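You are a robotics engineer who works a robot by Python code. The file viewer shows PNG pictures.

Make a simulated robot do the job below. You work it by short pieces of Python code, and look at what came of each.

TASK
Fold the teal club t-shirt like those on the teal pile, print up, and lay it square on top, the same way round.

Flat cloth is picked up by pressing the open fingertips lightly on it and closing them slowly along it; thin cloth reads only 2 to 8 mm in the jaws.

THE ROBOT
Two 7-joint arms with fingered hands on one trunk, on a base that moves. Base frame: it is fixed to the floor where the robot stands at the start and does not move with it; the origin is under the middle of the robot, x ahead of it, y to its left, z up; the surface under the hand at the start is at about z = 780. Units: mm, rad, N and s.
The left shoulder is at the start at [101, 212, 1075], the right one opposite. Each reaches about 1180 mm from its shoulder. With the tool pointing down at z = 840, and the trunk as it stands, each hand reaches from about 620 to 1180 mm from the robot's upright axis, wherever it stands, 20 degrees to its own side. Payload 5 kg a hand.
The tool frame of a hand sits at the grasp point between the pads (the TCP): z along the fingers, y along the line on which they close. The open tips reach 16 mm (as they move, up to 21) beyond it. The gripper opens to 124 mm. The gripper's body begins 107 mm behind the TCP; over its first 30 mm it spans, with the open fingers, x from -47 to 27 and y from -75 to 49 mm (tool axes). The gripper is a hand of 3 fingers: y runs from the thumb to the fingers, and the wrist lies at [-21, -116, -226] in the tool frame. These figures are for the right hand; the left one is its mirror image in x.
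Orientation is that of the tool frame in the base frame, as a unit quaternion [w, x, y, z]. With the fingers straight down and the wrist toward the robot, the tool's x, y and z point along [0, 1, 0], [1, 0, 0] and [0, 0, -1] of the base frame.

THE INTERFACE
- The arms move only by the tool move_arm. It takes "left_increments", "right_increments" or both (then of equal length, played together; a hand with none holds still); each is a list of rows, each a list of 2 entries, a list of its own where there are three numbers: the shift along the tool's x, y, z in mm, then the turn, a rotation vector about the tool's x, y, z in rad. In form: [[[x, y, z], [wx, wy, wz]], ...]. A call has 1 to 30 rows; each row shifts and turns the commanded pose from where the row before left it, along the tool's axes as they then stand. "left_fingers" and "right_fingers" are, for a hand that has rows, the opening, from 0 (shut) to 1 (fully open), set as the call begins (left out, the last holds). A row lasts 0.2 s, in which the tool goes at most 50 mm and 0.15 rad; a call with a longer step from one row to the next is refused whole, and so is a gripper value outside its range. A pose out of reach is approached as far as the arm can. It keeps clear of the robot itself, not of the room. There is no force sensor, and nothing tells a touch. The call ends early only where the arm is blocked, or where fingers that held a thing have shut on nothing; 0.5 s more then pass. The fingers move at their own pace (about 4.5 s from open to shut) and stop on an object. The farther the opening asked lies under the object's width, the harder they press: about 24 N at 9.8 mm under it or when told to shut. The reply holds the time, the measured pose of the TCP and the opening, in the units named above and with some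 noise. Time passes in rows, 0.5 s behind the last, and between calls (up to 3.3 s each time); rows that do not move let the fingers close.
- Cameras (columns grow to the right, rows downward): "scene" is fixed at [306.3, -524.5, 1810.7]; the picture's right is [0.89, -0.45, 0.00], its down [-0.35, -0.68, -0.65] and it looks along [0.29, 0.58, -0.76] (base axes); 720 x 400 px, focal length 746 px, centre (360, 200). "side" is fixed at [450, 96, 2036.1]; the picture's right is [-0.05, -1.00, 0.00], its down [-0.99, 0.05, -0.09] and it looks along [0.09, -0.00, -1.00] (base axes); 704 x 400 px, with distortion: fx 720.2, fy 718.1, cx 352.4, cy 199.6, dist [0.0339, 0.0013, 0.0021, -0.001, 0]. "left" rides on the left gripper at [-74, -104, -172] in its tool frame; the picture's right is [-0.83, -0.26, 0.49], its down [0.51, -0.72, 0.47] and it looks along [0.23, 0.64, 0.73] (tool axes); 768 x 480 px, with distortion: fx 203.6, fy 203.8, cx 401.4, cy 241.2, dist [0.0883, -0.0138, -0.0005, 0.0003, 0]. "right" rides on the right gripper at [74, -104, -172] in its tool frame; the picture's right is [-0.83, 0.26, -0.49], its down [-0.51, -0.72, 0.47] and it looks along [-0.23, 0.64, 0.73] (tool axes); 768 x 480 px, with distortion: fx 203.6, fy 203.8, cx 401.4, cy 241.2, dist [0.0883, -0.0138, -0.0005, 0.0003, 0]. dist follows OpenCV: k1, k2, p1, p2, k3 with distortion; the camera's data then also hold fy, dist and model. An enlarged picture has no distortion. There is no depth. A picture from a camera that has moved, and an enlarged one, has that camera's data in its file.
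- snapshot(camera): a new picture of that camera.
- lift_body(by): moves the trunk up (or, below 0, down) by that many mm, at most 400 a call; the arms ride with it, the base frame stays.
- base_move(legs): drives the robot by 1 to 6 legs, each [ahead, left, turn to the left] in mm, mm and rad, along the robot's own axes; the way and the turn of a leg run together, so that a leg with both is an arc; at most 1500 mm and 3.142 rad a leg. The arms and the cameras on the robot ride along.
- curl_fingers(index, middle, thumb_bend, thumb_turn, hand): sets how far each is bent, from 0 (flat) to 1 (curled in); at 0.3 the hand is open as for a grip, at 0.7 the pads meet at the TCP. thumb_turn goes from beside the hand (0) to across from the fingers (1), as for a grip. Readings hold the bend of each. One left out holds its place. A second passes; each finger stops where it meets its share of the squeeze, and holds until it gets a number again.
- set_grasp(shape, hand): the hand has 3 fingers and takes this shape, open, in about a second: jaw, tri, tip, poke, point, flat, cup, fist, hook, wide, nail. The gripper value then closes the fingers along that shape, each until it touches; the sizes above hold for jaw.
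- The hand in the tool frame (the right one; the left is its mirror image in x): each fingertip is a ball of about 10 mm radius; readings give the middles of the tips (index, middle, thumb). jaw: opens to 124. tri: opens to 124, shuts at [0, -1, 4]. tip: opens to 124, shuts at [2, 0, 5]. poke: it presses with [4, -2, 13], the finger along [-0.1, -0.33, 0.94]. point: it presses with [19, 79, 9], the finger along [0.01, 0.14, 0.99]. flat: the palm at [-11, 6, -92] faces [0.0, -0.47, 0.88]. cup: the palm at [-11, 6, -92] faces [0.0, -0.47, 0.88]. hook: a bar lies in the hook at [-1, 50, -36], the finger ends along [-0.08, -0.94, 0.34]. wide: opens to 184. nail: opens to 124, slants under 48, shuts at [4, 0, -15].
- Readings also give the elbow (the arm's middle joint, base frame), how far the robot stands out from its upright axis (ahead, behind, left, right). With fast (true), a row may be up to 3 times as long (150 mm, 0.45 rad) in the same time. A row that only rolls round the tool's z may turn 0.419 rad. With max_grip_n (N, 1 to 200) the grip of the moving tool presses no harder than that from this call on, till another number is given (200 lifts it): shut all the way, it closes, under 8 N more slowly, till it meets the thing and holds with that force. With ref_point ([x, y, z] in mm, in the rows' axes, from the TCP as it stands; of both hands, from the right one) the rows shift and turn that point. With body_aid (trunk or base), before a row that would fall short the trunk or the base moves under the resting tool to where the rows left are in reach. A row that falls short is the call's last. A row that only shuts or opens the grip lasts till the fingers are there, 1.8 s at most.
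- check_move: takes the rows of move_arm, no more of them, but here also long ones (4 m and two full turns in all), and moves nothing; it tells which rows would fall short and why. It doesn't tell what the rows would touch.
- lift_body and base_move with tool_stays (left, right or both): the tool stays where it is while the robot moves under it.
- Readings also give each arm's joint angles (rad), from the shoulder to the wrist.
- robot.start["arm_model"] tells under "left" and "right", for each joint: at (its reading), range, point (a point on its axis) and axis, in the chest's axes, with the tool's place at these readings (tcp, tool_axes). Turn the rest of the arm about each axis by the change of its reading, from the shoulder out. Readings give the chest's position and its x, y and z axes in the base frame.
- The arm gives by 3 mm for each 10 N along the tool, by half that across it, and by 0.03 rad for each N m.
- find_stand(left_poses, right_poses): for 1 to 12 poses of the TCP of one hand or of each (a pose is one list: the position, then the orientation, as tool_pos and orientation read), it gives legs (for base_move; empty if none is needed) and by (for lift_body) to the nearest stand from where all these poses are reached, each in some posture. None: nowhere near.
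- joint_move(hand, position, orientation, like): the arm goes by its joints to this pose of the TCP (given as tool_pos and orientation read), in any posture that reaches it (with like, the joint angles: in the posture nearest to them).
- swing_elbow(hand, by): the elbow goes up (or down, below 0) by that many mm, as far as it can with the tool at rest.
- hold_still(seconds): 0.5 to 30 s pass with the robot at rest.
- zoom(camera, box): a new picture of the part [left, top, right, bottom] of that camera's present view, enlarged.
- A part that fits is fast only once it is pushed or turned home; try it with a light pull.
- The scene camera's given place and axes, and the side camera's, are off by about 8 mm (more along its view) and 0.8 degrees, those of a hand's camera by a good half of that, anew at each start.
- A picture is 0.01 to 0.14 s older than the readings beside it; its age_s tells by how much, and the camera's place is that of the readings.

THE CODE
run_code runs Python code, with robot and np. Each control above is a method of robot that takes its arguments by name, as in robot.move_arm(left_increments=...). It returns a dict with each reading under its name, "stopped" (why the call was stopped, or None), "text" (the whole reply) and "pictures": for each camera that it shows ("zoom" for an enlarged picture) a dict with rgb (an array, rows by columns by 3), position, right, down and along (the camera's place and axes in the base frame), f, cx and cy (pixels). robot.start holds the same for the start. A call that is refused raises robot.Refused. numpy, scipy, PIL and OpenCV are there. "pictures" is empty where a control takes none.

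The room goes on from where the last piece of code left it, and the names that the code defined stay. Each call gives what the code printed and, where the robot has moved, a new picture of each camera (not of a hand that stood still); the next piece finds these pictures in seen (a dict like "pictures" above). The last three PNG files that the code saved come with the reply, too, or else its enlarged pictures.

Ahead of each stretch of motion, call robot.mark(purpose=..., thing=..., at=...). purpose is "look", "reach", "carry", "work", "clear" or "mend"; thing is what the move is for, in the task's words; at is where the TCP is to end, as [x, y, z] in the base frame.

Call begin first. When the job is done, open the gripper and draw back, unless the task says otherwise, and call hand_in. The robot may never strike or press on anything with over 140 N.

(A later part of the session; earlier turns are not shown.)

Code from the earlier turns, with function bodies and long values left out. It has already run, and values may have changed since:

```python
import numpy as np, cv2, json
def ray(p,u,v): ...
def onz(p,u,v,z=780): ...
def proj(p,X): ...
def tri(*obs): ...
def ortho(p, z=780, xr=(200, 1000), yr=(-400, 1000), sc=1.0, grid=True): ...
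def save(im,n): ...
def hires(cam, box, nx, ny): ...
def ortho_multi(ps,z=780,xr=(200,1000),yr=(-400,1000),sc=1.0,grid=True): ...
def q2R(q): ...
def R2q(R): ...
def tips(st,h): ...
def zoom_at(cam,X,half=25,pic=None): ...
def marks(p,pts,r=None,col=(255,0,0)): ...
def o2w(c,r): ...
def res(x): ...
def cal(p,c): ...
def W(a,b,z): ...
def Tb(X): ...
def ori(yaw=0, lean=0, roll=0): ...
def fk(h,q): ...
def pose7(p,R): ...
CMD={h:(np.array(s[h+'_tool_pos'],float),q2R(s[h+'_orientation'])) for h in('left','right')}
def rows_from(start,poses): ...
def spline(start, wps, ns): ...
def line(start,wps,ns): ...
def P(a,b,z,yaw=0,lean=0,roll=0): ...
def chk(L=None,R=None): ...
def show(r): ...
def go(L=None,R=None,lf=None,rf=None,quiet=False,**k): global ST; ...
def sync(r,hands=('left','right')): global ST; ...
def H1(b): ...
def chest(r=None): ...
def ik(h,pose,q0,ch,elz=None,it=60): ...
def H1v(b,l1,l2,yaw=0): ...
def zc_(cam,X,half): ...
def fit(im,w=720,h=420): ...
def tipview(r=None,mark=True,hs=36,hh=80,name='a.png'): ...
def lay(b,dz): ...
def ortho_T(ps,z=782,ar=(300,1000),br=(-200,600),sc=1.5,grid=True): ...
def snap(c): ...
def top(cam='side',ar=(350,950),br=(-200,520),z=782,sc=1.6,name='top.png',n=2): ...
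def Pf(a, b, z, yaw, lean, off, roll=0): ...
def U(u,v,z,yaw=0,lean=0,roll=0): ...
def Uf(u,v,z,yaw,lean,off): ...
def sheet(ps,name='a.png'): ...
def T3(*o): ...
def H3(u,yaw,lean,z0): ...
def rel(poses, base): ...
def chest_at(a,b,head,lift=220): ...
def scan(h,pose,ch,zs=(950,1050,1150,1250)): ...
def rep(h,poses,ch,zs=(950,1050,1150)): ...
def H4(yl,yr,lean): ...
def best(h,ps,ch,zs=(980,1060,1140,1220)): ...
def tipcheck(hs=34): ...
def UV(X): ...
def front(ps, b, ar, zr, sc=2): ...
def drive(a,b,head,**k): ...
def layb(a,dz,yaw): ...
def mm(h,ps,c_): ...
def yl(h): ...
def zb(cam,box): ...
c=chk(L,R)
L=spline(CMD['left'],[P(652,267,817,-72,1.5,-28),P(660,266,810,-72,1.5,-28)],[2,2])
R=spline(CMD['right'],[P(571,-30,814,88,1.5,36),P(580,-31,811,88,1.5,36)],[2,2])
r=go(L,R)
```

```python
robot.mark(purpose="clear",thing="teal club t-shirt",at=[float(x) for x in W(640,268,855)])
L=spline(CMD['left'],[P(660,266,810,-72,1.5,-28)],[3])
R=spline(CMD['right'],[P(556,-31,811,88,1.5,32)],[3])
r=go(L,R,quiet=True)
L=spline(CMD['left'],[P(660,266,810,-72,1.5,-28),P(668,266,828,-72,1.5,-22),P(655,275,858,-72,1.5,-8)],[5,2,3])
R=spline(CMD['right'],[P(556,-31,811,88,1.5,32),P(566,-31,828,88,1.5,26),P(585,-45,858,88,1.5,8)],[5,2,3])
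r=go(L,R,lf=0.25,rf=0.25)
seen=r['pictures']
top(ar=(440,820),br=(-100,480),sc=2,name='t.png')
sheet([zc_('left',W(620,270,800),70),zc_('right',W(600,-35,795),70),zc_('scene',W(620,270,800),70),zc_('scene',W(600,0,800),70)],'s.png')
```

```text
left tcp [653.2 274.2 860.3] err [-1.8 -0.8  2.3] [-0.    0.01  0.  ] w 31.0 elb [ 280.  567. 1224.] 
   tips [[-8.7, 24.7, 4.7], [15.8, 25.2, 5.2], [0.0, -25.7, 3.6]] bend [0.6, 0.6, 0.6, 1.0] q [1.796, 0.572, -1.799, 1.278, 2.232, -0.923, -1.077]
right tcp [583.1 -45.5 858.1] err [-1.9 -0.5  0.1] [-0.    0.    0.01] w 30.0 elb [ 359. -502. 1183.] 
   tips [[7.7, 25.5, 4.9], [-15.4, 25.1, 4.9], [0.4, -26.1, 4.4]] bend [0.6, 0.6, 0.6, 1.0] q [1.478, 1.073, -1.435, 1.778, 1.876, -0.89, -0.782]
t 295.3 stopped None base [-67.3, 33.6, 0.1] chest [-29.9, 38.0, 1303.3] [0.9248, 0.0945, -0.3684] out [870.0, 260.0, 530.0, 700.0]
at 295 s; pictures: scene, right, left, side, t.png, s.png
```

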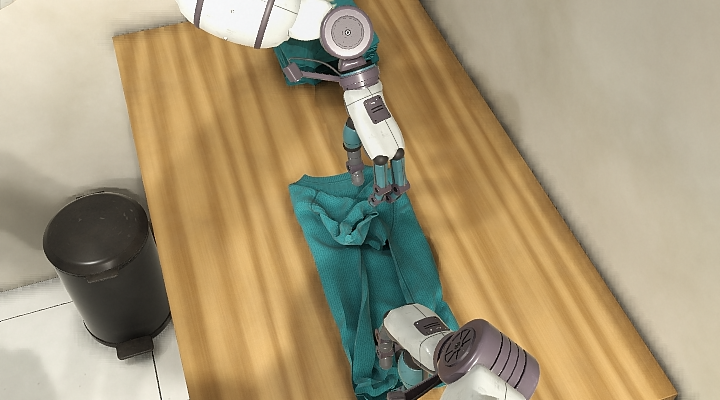

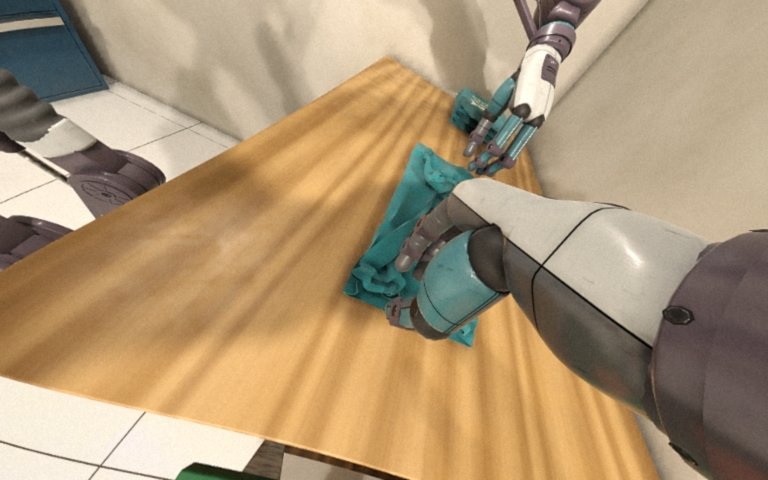

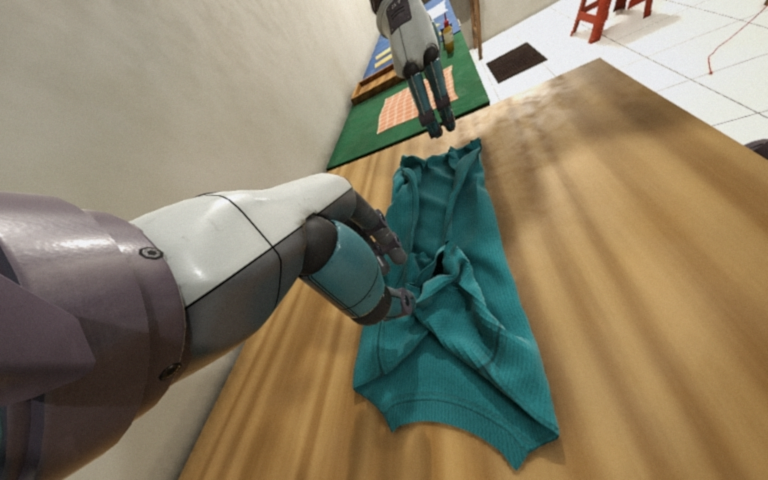

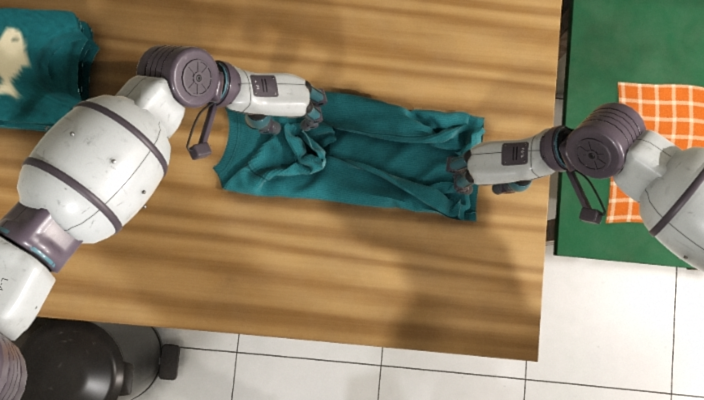

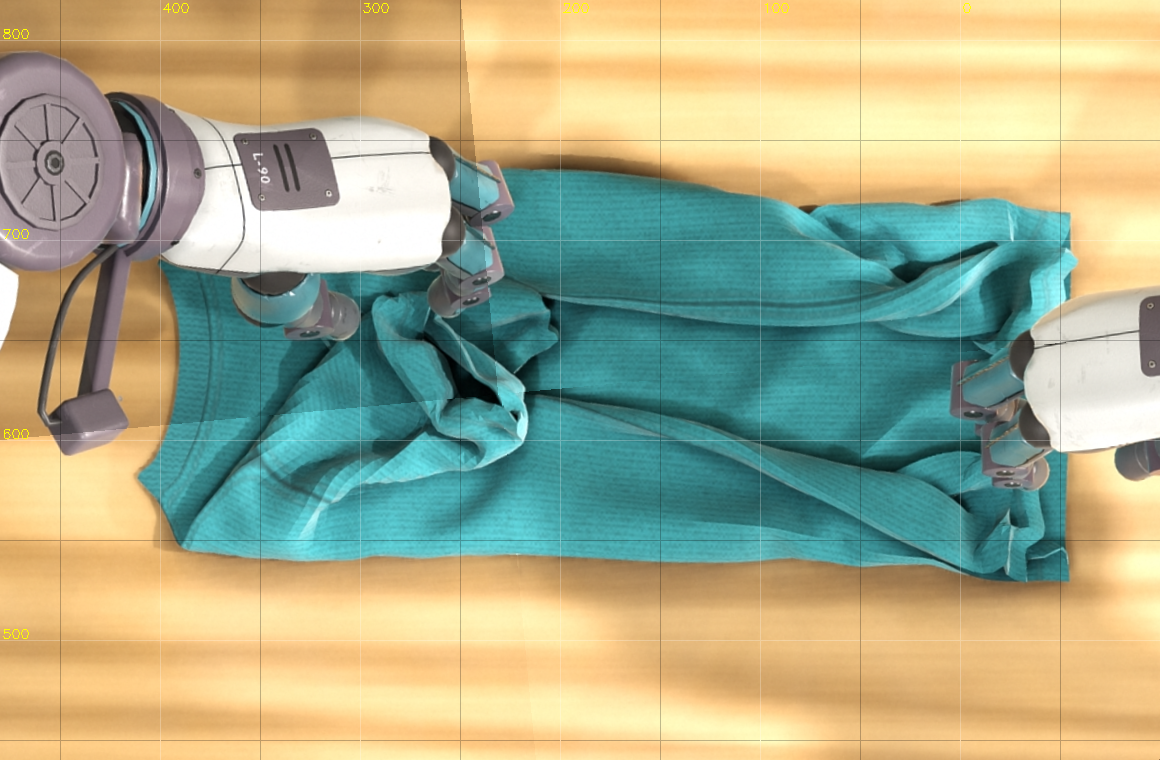

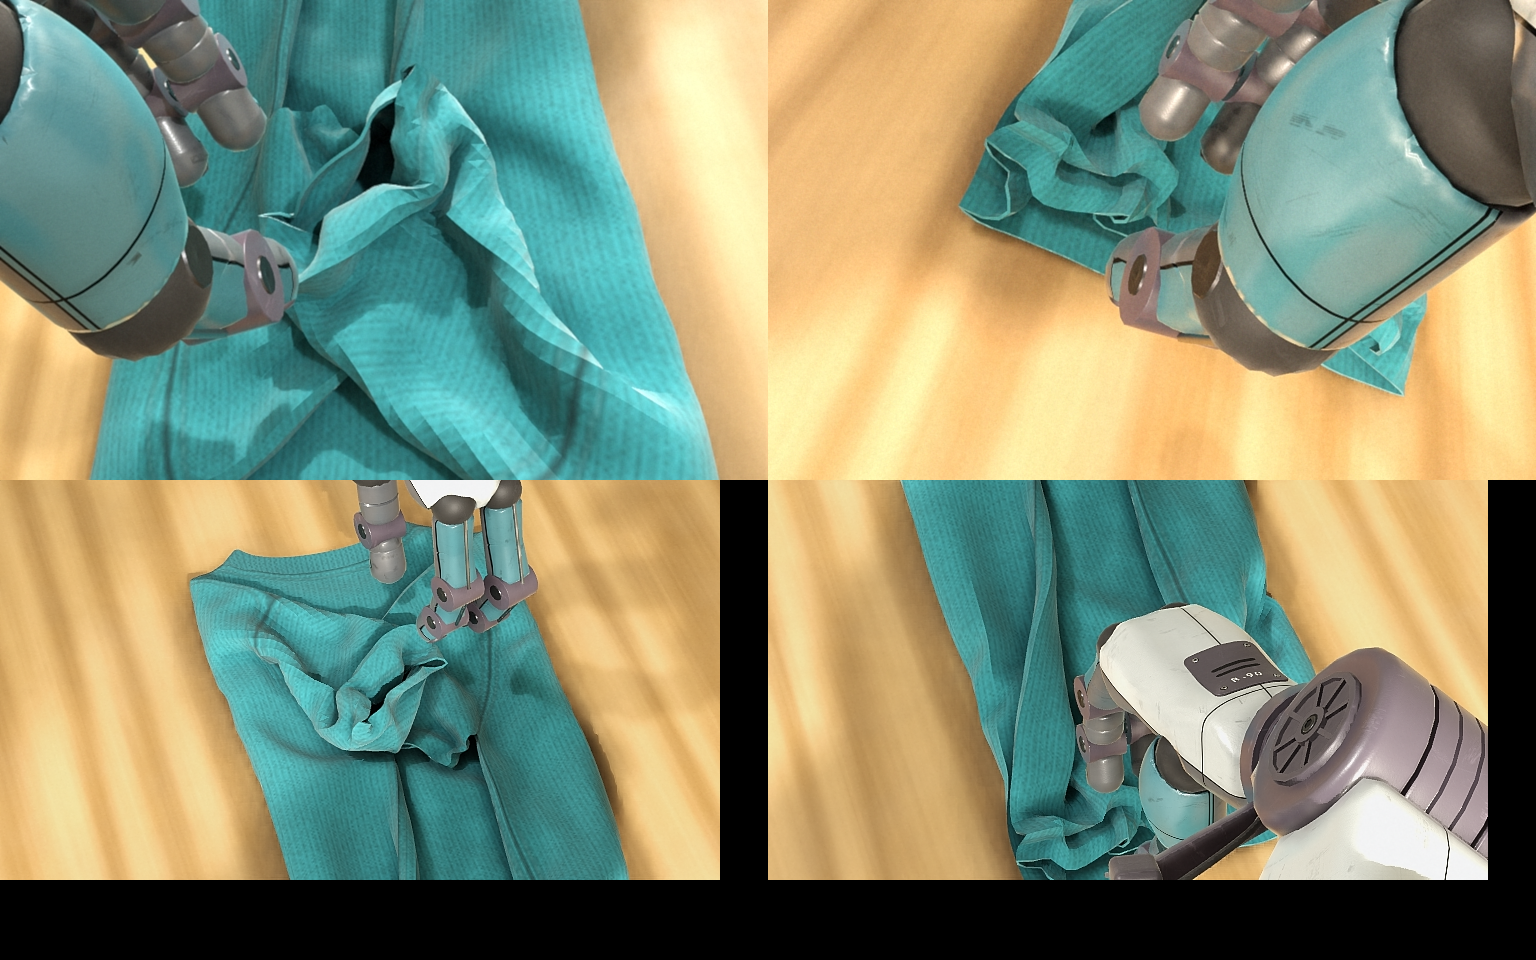

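```python
robot.mark(purpose="work",thing="teal club t-shirt",at=[float(x) for x in W(665,258,803)])
L=spline(CMD['left'],[P(600,266,850,-78,1.5),P(562,260,830,-82,1.5),P(564,260,805,-82,1.5)],[3,2,2])
R=spline(CMD['right'],[P(562,-52,845,88,-3),P(556,-53,822,88,-3),P(556,-53,806,88,-3)],[3,2,2])
L+=line(L[-1],[P(665,256,803,-82,1.5),P(672,256,835,-80,1.5)],[8,3])
R+=line(R[-1],[P(556,-53,806,88,-3),P(580,-60,845,88,0)],[8,3])
c=chk(L,R)
r=go(L,R,lf=0.28,rf=0.25)
seen=r['pictures']
top(ar=(440,820),br=(-100,480),sc=2,name='t.png')
sheet([zc_('left',W(620,270,800),70),zc_('right',W(580,-35,795),60),zc_('scene',W(620,270,800),70),zc_('scene',W(600,0,800),70)],'s.png')
```

```text
every row is in reach
left fingertips at the last pose, as now bent (base frame): [[693.0, 132.0, 833.0], [717.0, 133.0, 833.0], [700.0, 183.0, 833.0]]
right fingertips at the last pose, as now bent (base frame): [[561.0, -116.0, 841.0], [585.0, -120.0, 841.0], [560.0, -167.0, 841.0]]
left tcp [670.7 256.5 837.5] err [-1.3  0.5  2.5] [-0.    0.    0.01] w 35.5 elb [ 289.  553. 1205.] 
   tips [[-7.7, 27.1, 5.3], [16.5, 27.4, 5.1], [-0.1, -28.8, 2.7]] bend [0.59, 0.59, 0.59, 1.0] q [1.756, 0.534, -1.766, 1.26, 2.166, -0.895, -1.23]
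right tcp [579.3 -59.8 845.6] err [-0.7  0.2  0.6] [0. 0. 0.] w 30.7 elb [ 345. -519. 1191.] 
   tips [[7.7, 25.5, 4.9], [-15.4, 25.1, 4.9], [0.4, -26.1, 4.4]] bend [0.6, 0.6, 0.6, 1.0] q [1.482, 1.127, -1.473, 1.873, 1.707, -0.791, -0.737]
t 299.5 stopped None base [-67.2, 33.6, 0.1] chest [-28.5, 38.4, 1302.6] [0.9238, 0.0944, -0.371] out [870.0, 260.0, 520.0, 710.0]
at 300 s; pictures: scene, right, left, side, t.png, s.png
```

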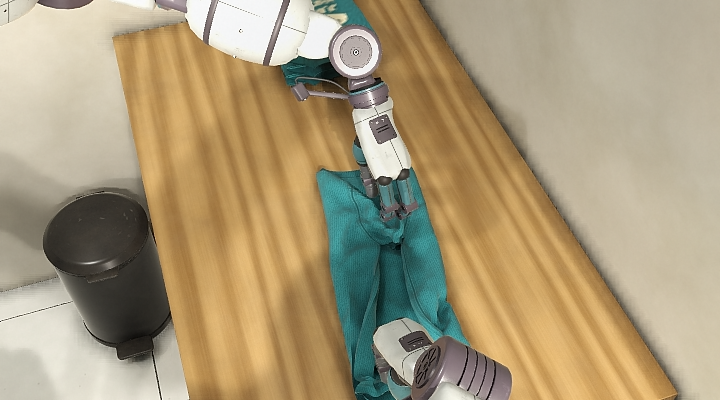

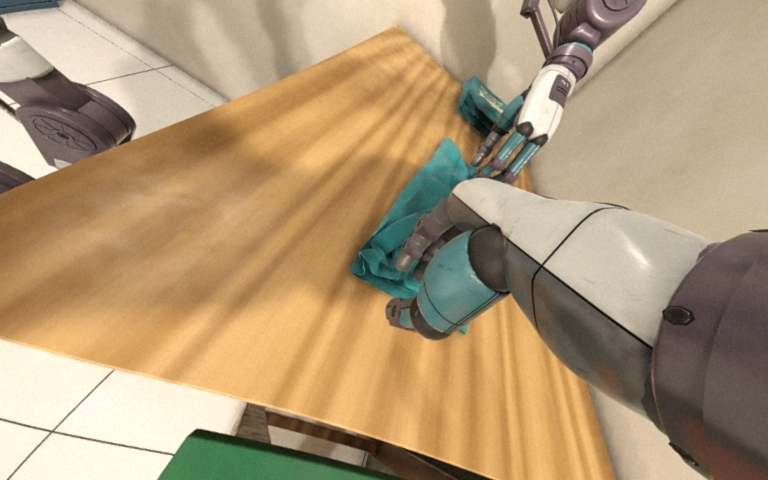

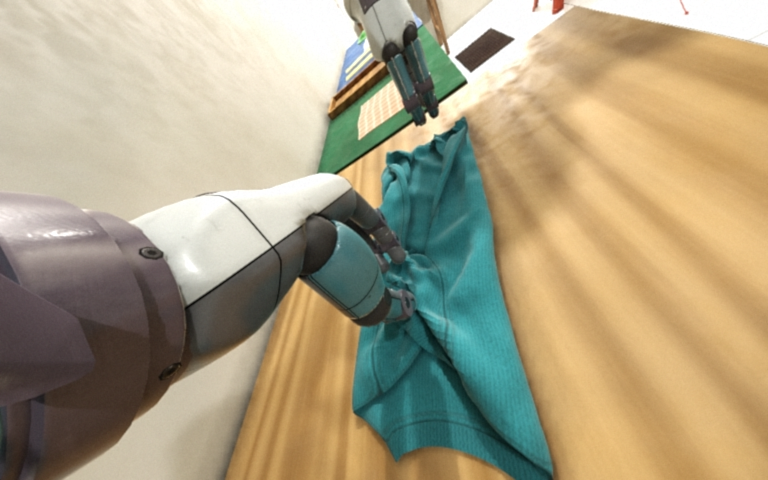

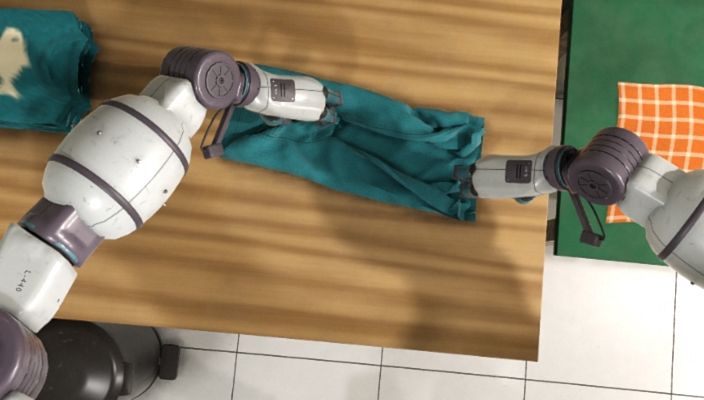

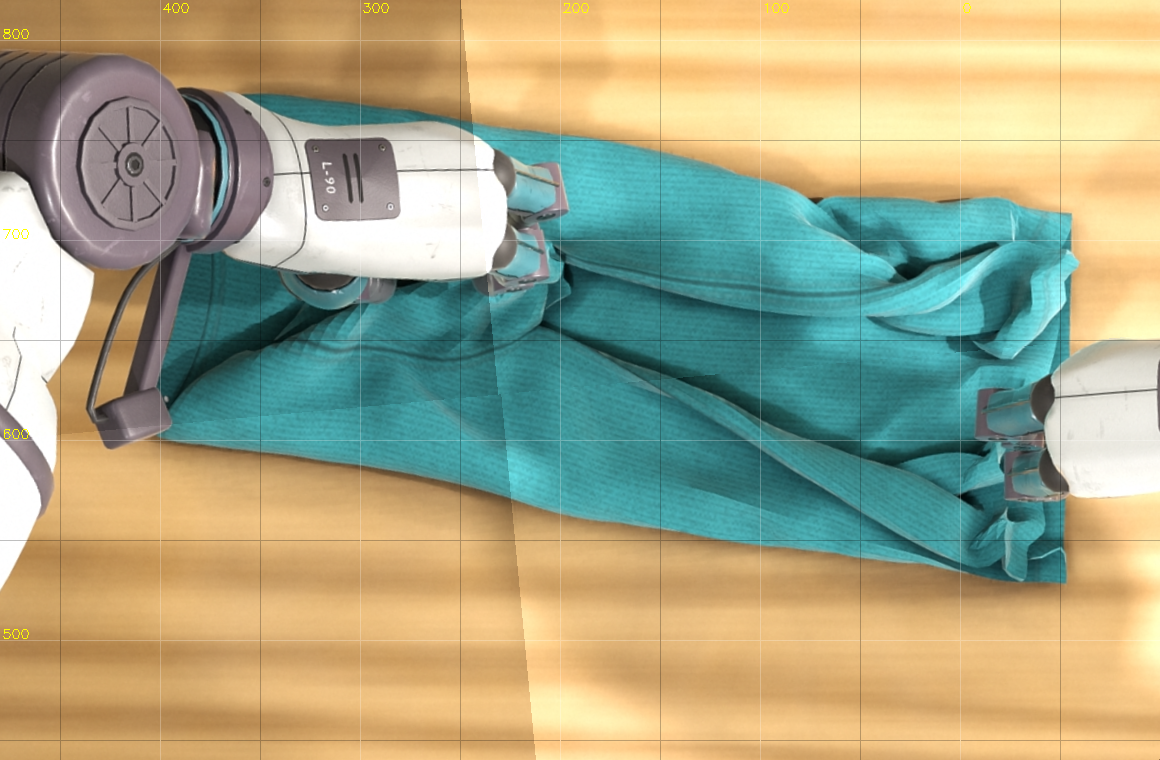

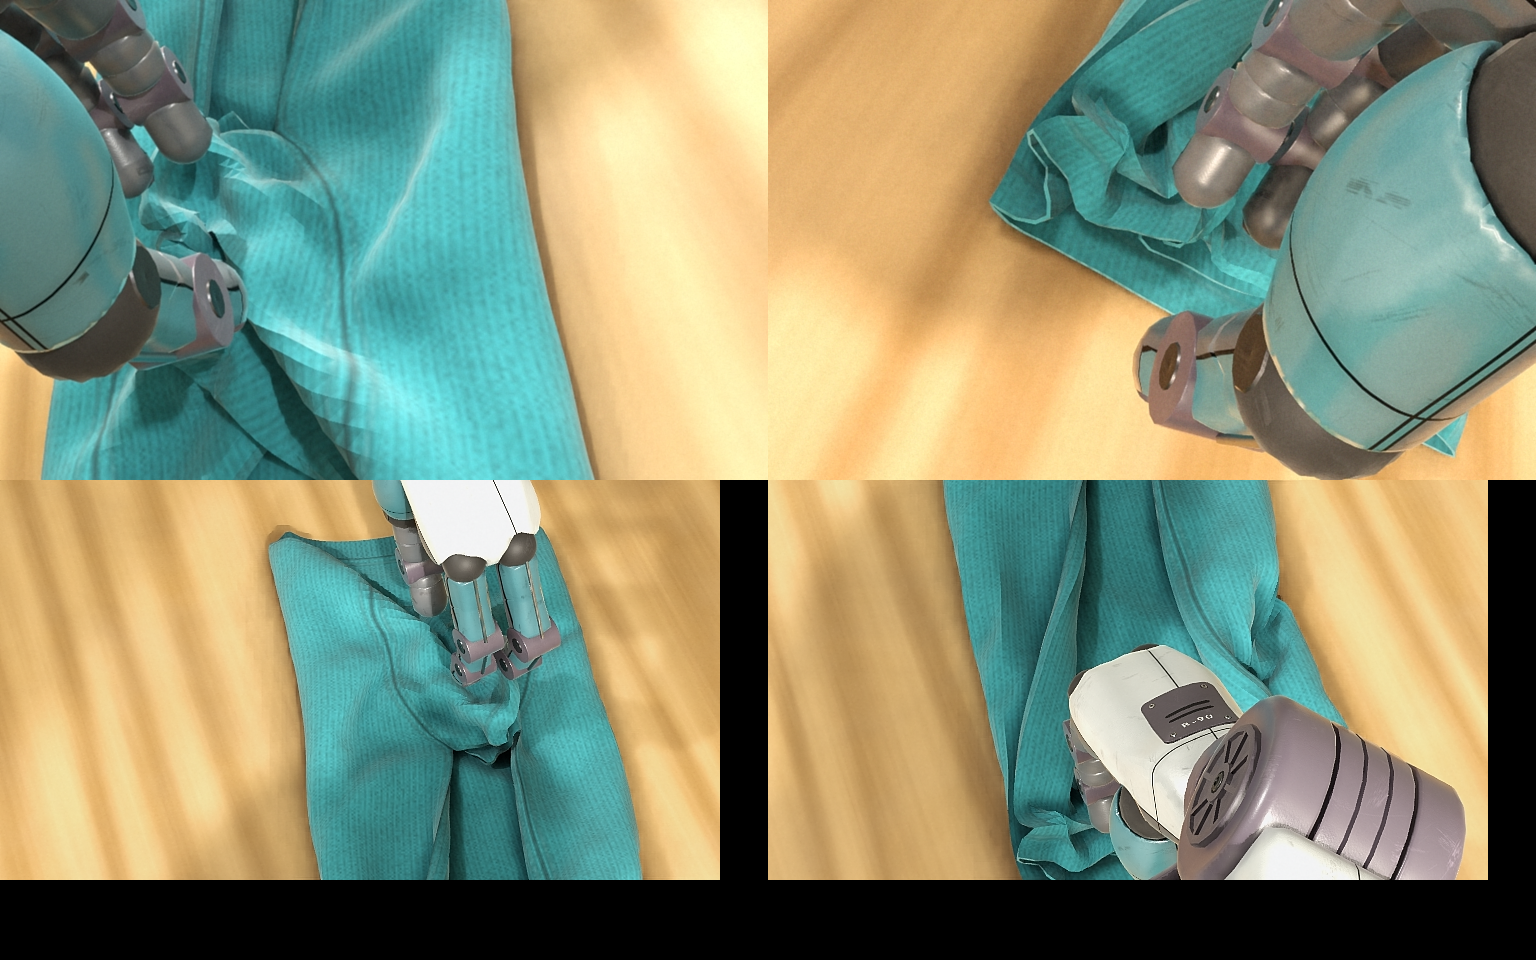

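```python
robot.mark(purpose="work",thing="teal club t-shirt",at=[float(x) for x in W(590,-6,810)])
L=spline(CMD['left'],[P(650,185,835,-80,1.5),P(645,160,812,-80,1.5),P(645,160,792,-80,1.5)],[3,2,2])
R=spline(CMD['right'],[P(525,-20,850,88,0),P(498,-6,832,88,0),P(498,-6,810,88,0)],[3,2,2])
L+=line(L[-1],[P(645,160,792,-80,1.5)],[10])
R+=line(R[-1],[P(585,-8,809,88,0),P(600,-12,845,88,0)],[7,3])
c=chk(L,R)
r=go(L,R,lf=0.28,rf=0.3)
seen=r['pictures']
top(ar=(440,820),br=(-100,480),sc=2,name='t.png')
sheet([zc_('left',W(600,0,800),80),zc_('right',W(580,-20,795),70),zc_('side',W(620,0,800),70),zc_('scene',W(600,0,800),70)],'s.png')
```

```text
every row is in reach
left fingertips at the last pose, as now bent (base frame): [[653.0, 39.0, 790.0], [677.0, 40.0, 790.0], [659.0, 94.0, 790.0]]
right fingertips at the last pose, as now bent (base frame): [[587.0, -71.0, 841.0], [611.0, -76.0, 841.0], [586.0, -123.0, 842.0]]
left tcp [643.4 159.8 794.4] err [-1.6 -0.2  2.4] [0.   0.01 0.01] w 37.2 elb [ 311.  520. 1189.] 
   tips [[-7.7, 27.1, 5.3], [16.5, 27.4, 5.1], [-0.1, -28.8, 2.7]] bend [0.59, 0.59, 0.57, 1.0] q [1.735, 0.449, -1.838, 1.349, 2.084, -0.735, -1.082]
right tcp [599.1 -12.1 845.5] err [-0.9 -0.1  0.5] [-0. -0.  0.] w 36.0 elb [ 375. -485. 1178.] 
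   tips [[8.0, 27.6, 5.6], [-15.9, 28.7, 5.1], [0.1, -28.9, 3.5]] bend [0.58, 0.58, 0.59, 1.0] q [1.504, 1.028, -1.475, 1.817, 1.672, -0.796, -0.677]
t 303.4 stopped None base [-67.2, 33.6, 0.1] chest [-28.5, 38.2, 1302.1] [0.9235, 0.0944, -0.3718] out [830.0, 260.0, 480.0, 690.0]
at 305 s; pictures: scene, right, left, side, t.png, s.png
```

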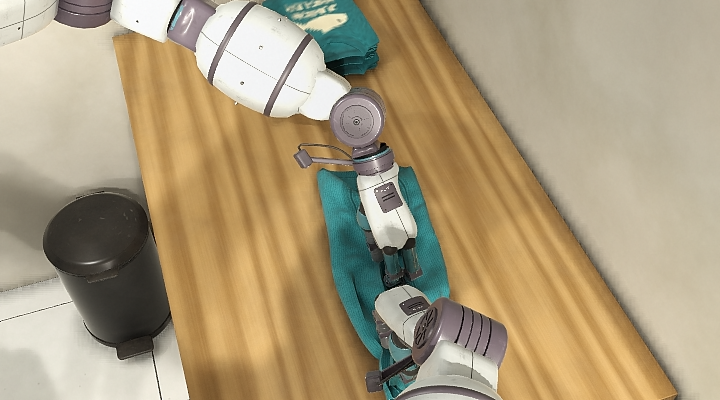

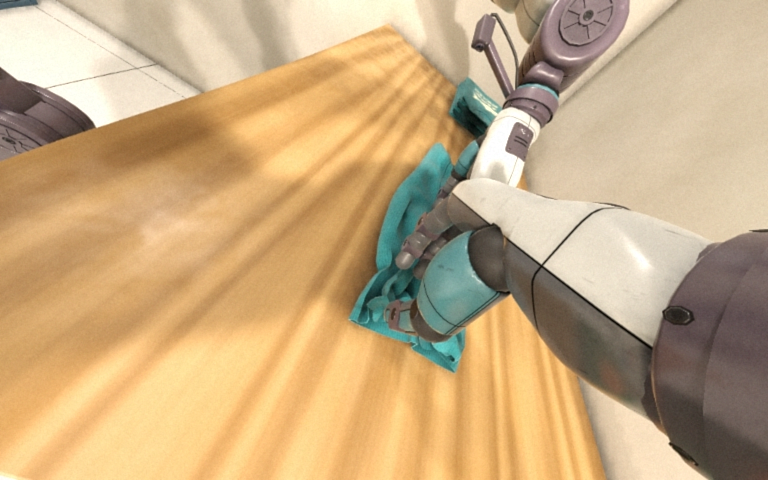

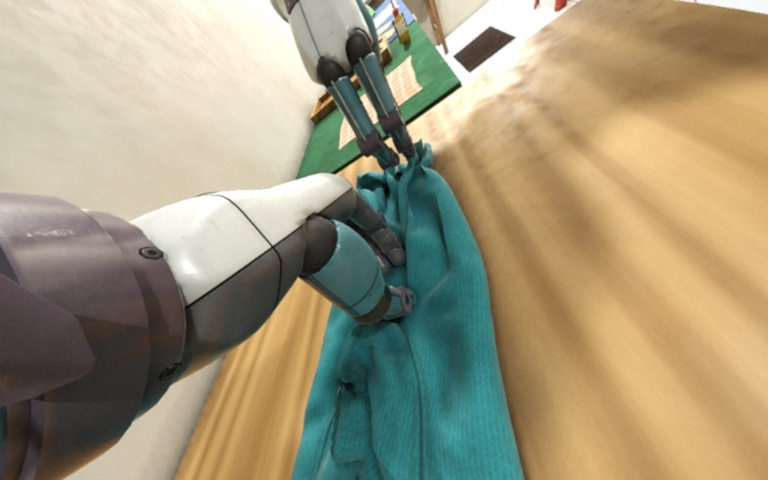

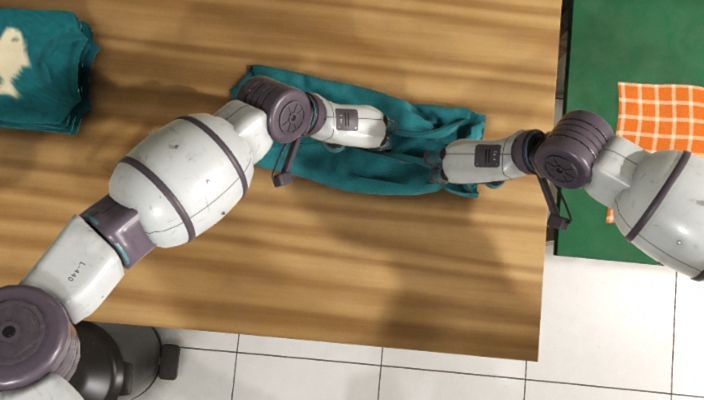

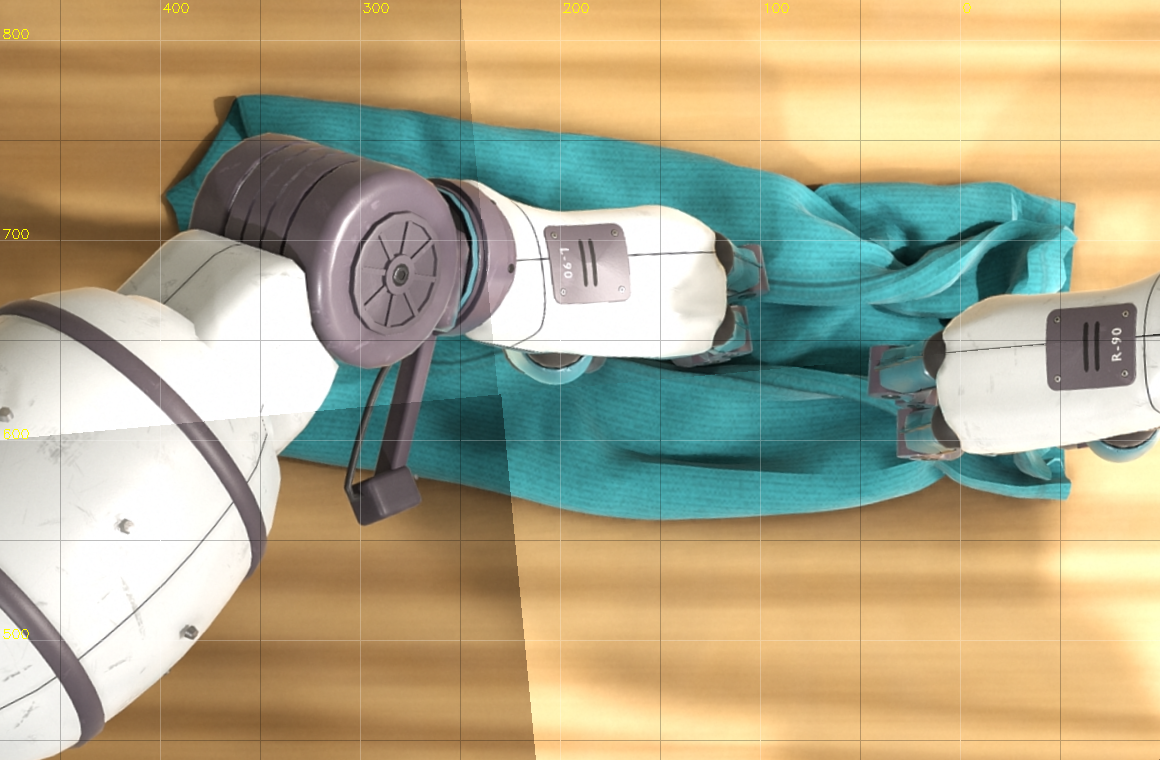

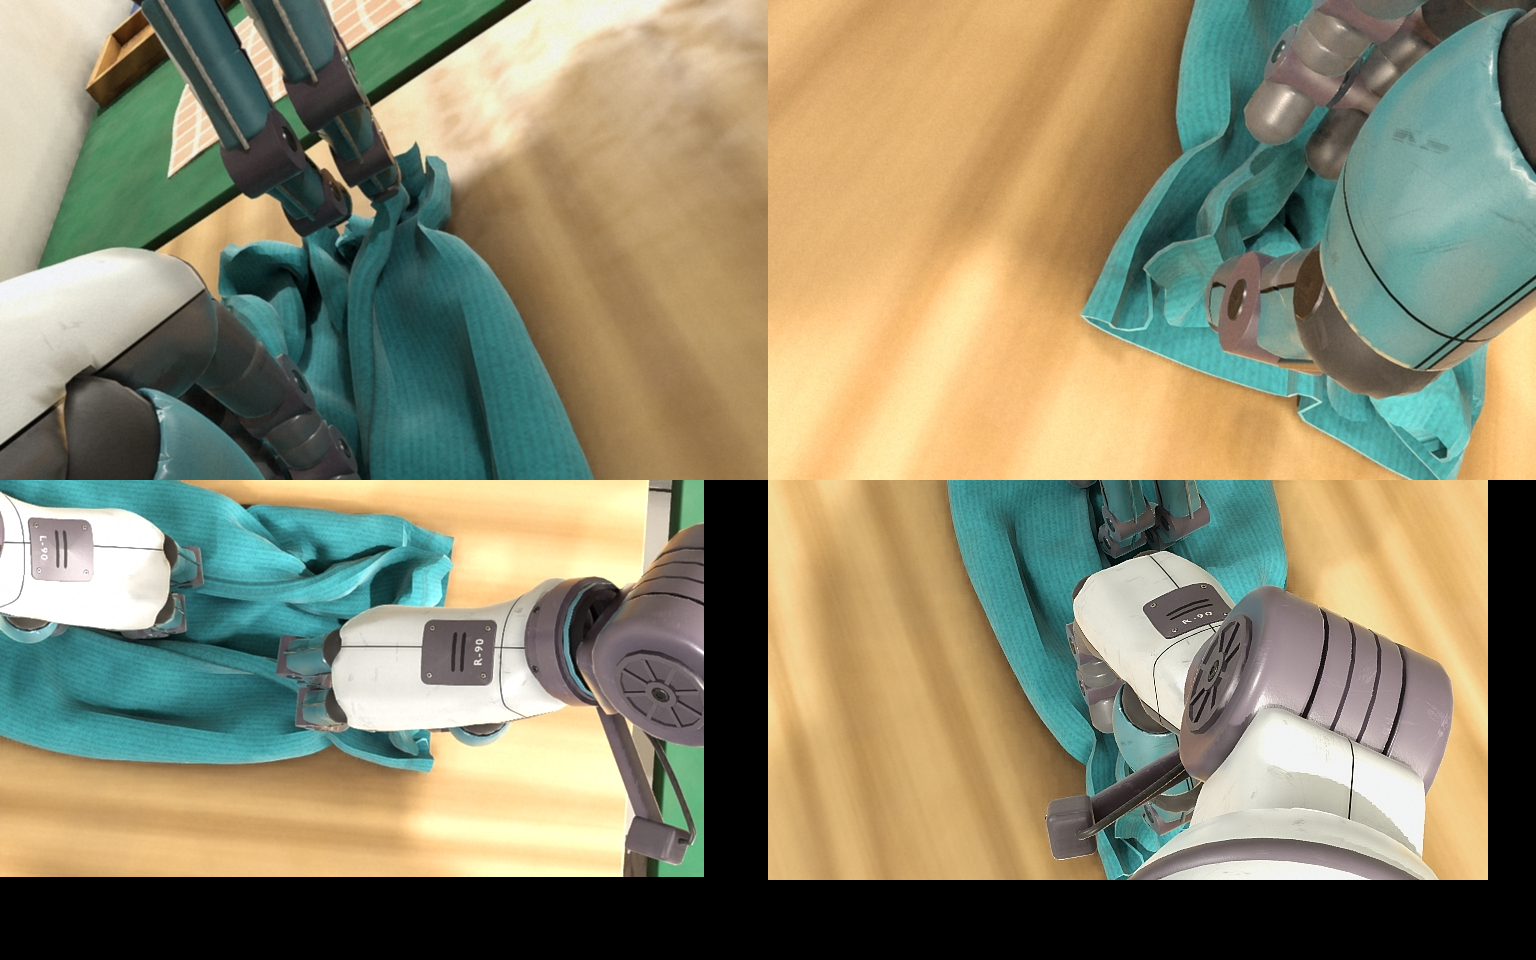

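```python
robot.mark(purpose="mend",thing="teal club t-shirt",at=[float(x) for x in W(735,-40,865)])
R=spline(CMD['right'],[P(640,-25,868,70,1.5),P(740,-40,865,20,1.5)],[3,7])
c=chk(None,R)
r=go(None,R,rf=0.3)
seen=r['pictures']
top(ar=(480,820),br=(-100,200),sc=3,name='t.png')
sheet([zc_('left',W(640,0,800),80),zc_('right',W(640,-20,795),80),zc_('side',W(640,0,800),65),zc_('scene',W(640,0,800),70)],'s.png')
```

```text
every row is in reach
right fingertips at the last pose, as now bent (base frame): [[751.0, -132.0, 861.0], [756.0, -155.0, 861.0], [697.0, -151.0, 861.0]]
left tcp [643.3 159.8 794.5] err [-1.7 -0.2  2.5] [0.   0.   0.01] w 30.0 elb [ 311.  520. 1190.] 
   tips [[-7.7, 23.4, 5.6], [15.1, 23.5, 5.3], [0.0, -24.7, 3.0]] bend [0.61, 0.61, 0.6, 1.0] q [1.731, 0.449, -1.838, 1.347, 2.086, -0.735, -1.084]
right tcp [739.1 -40.7 865.9] err [-0.9 -0.7  0.9] [0.   0.   0.01] w 36.0 elb [ 389. -464. 1167.] 
   tips [[8.0, 27.6, 5.6], [-15.9, 28.7, 5.1], [0.1, -28.9, 3.5]] bend [0.58, 0.58, 0.59, 1.0] q [1.487, 0.969, -1.403, 1.78, 0.75, -0.941, 0.925]
t 307.4 stopped None base [-67.2, 33.6, 0.1] chest [-29.0, 38.0, 1303.1] [0.9244, 0.0945, -0.3697] out [850.0, 260.0, 480.0, 670.0]
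at 308 s; pictures: scene, right, side, t.png, s.png
```

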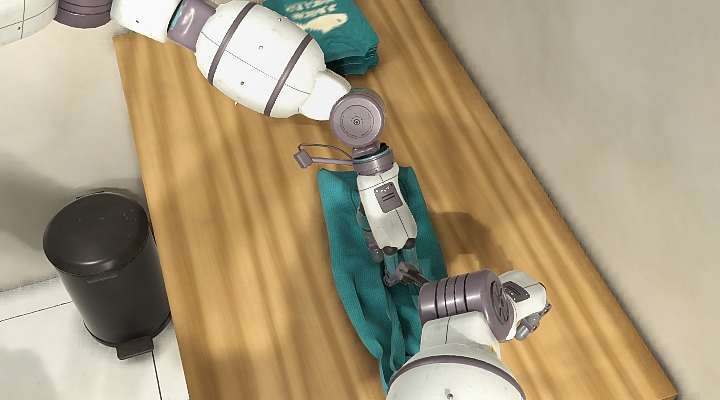

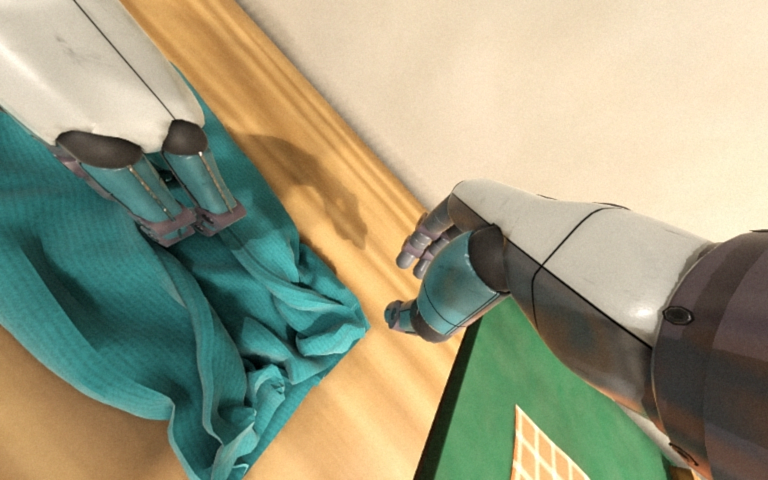

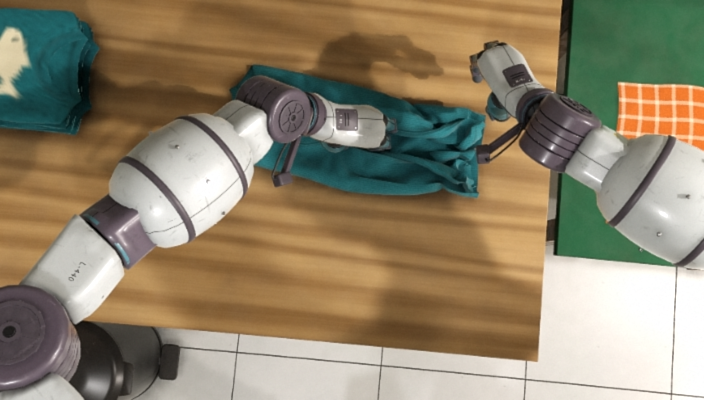

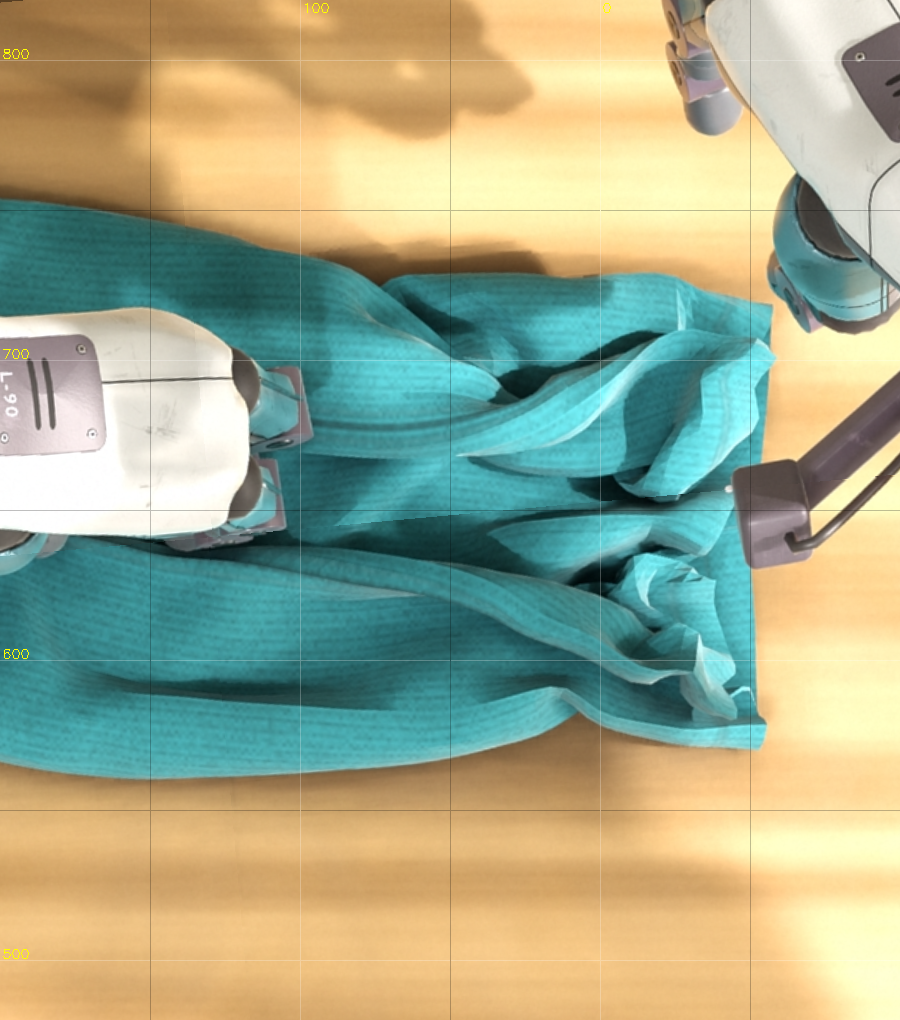

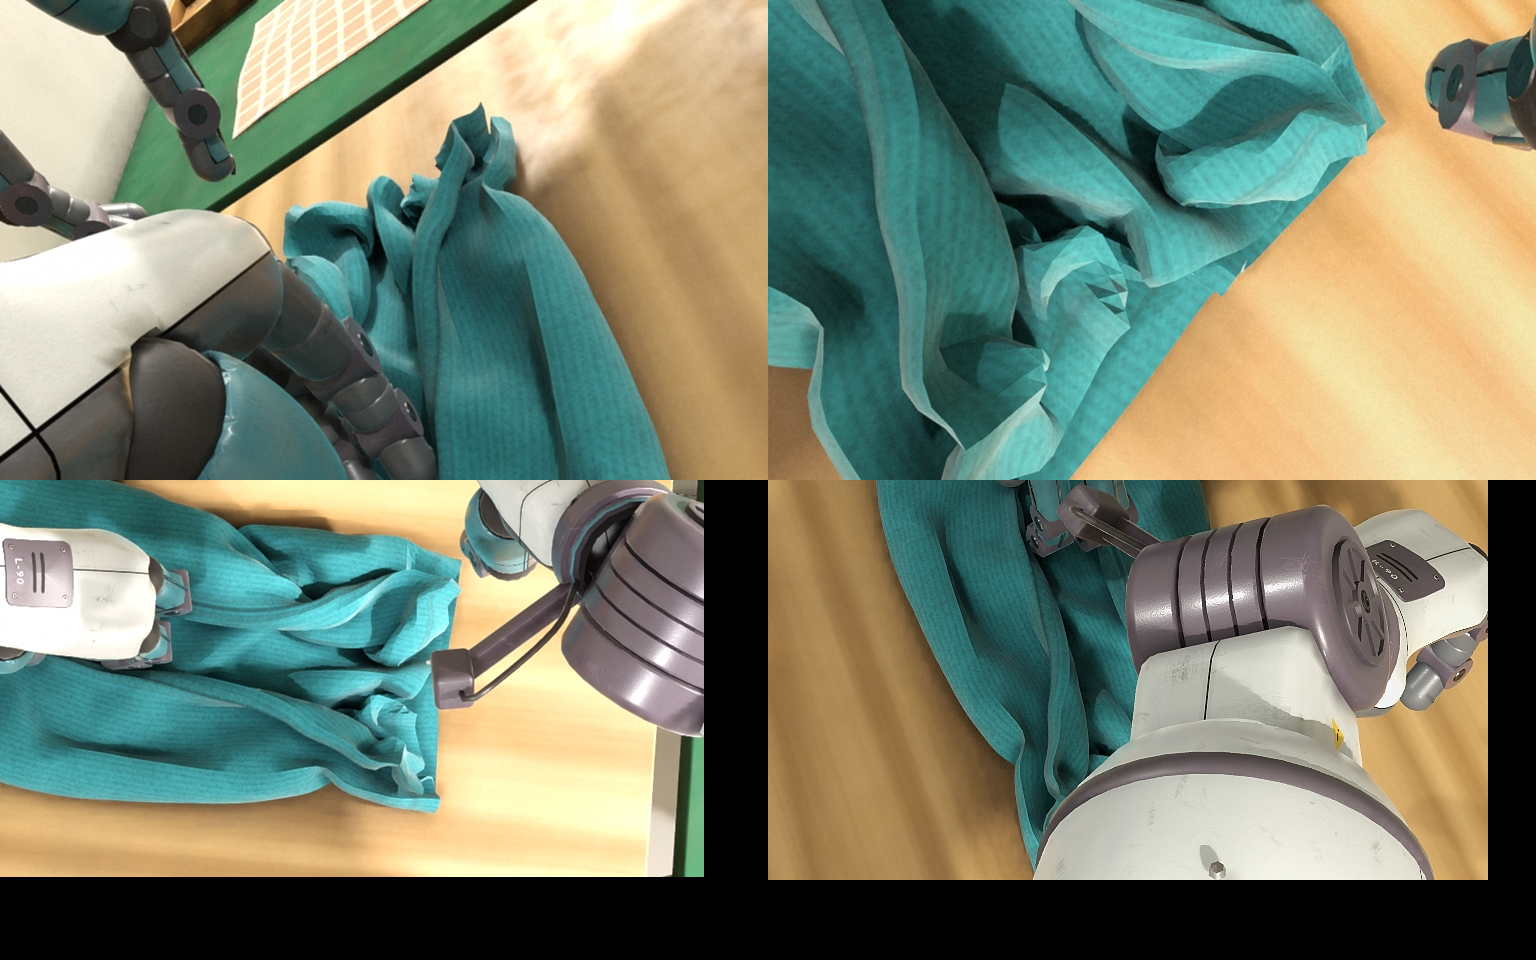

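```python
zr=zc_('right',W(690,-5,800),50); zs=zc_('side',W(690,-5,800),38); zl=zc_('left',W(680,0,800),55)
zr2=zc_('right',W(605,-10,805),50)
sheet([zr,zs,zl,zr2],'s.png')
```

```text
at 308 s; pictures: s.png
```

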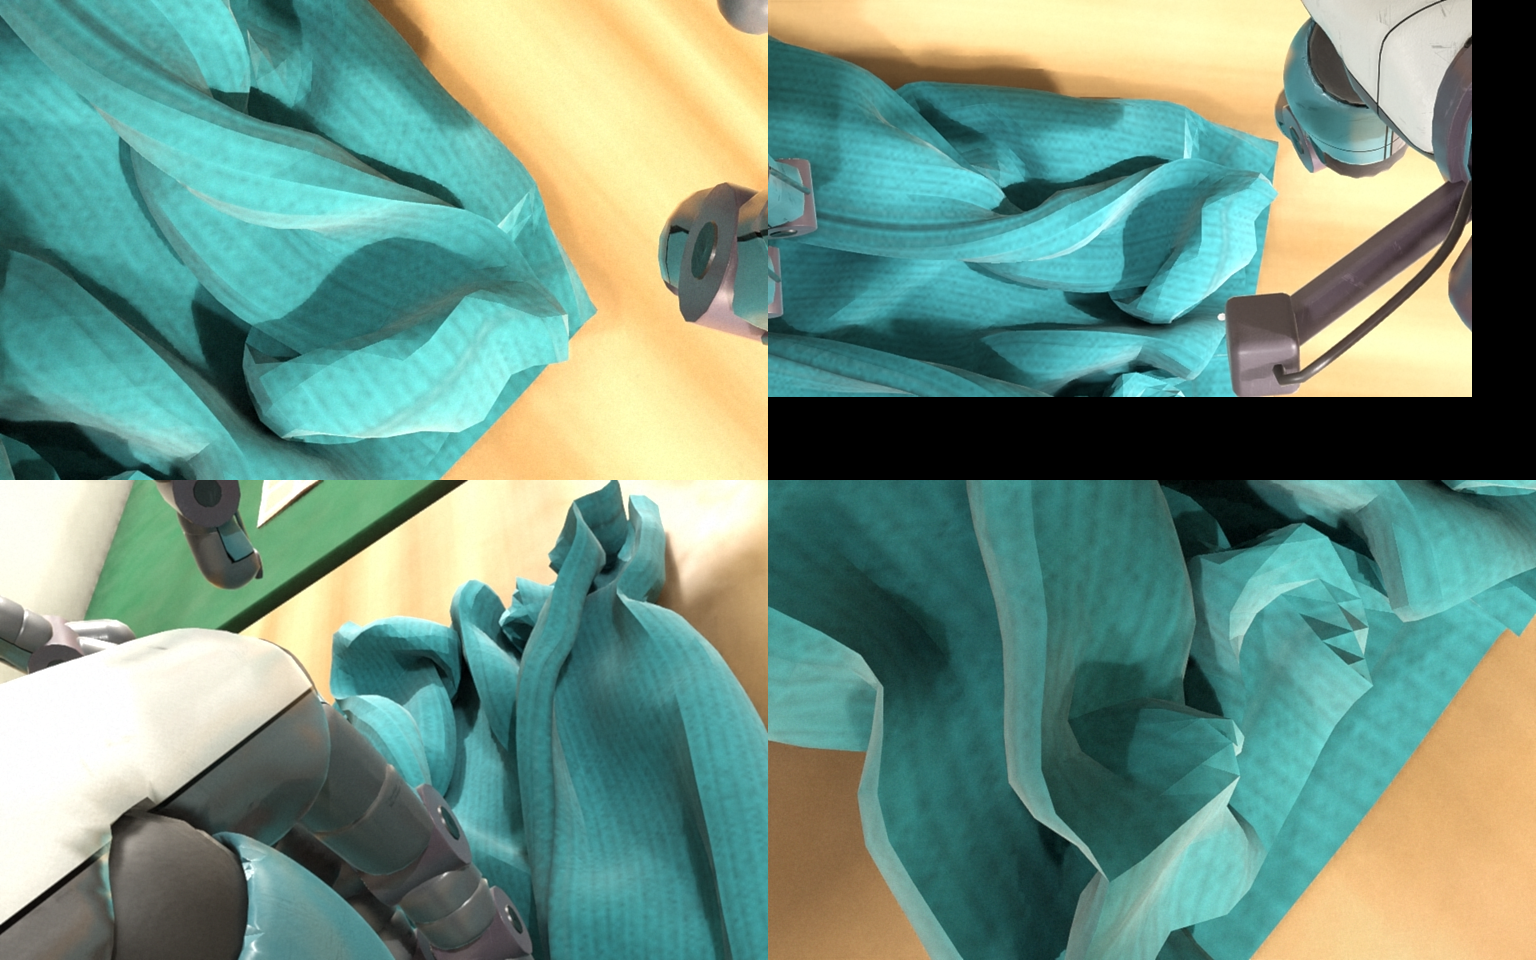

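```python
print('crest a',T3((zr,330,229),(zs,1082-768,246)))
print('crest hem',T3((zr,510,232),(zs,1187-768,160)))
print('corner',T3((zr,567,316),(zs,1268-768,178)))
print('loop',T3((zr,245,328),(zs,1110-768,298)))
print('fold top',T3((zr,530,193),(zs,1188-768,117)))
print('seam mid',T3((zr,250,115),(zs,1003-768,212)))
for nm,(u,v) in {'near seam kink':(1010-768,783-480),'near corner':(1108-768,880-480),'near fold kink':(882-768,688-480)}.items():
    print(nm,[np.round(onz(zr2,u,v,z)) for z in (800,810,820)])
```

```text
[676.41   6.68 811.02] [array([-30.6,   8.8]), array([ 10. , -14.2])]
crest a [676.41   6.68 811.02]
[699.61 -20.95 829.33] [array([-4.9, -1.7]), array([ 2.9, -0.9])]
crest hem [699.61 -20.95 829.33]
[694.1  -43.08 836.12] [array([9.4, 8.6]), array([-7.9, -0.4])]
corner [694.1  -43.08 836.12]
[654.71   0.47 823.16] [array([-10.8,   8.5]), array([ 1., -6.])]
loop [654.71   0.47 823.16]
[717.26 -21.13 811.58] [array([3.1, 1.2]), array([-2.4,  0.8])]
fold top [717.26 -21.13 811.58]
[684.65  34.67 804.35] [array([-16. ,   5.8]), array([ 4.2, -8.4])]
seam mid [684.65  34.67 804.35]
near seam kink [array([585., -87., 800.]), array([586., -87., 810.]), array([587., -88., 820.])]
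near corner [array([ 582., -107.,  800.]), array([ 584., -106.,  810.]), array([ 585., -106.,  820.])]
near fold kink [array([586., -65., 800.]), array([587., -66., 810.]), array([588., -67., 820.])]
at 308 s; pictures: none, as the robot has not moved
```

```python
print('far corner',T3((zr,567,316),(zs,1268-768,178),(zl,345,622-480)))
print('far corner L+S',T3((zs,1268-768,178),(zl,345,622-480)))
zs2=zc_('side',W(605,-10,800),38)
print(zr2['rgb'].shape, Tb(zr2['position']), proj(zr2,W(592,-25,820)) if True else '')
print('near corner',T3((zr2,1108-768,880-480),(zl,578,497-480)))
sheet([zs2,zl],'s.png')
```

```text
[695.5  -47.62 815.63] [array([-8.6, 37. ]), array([-5.2,  9.1]), array([-22.6,  10.8])]
far corner [695.5  -47.62 815.63]
[693.6  -51.45 812.35] [array([ 4. , 17.8]), array([-12.8,   8.7])]
far corner L+S [693.6  -51.45 812.35]
(480, 768, 3) [ 616.01   -7.33 1031.66] [[345.32 437.64]]
[589.31 -21.94 819.52] [array([-33.4,  43.9]), array([-10.9,  10.2])]
near corner [589.31 -21.94 819.52]
at 308 s; pictures: s.png
```

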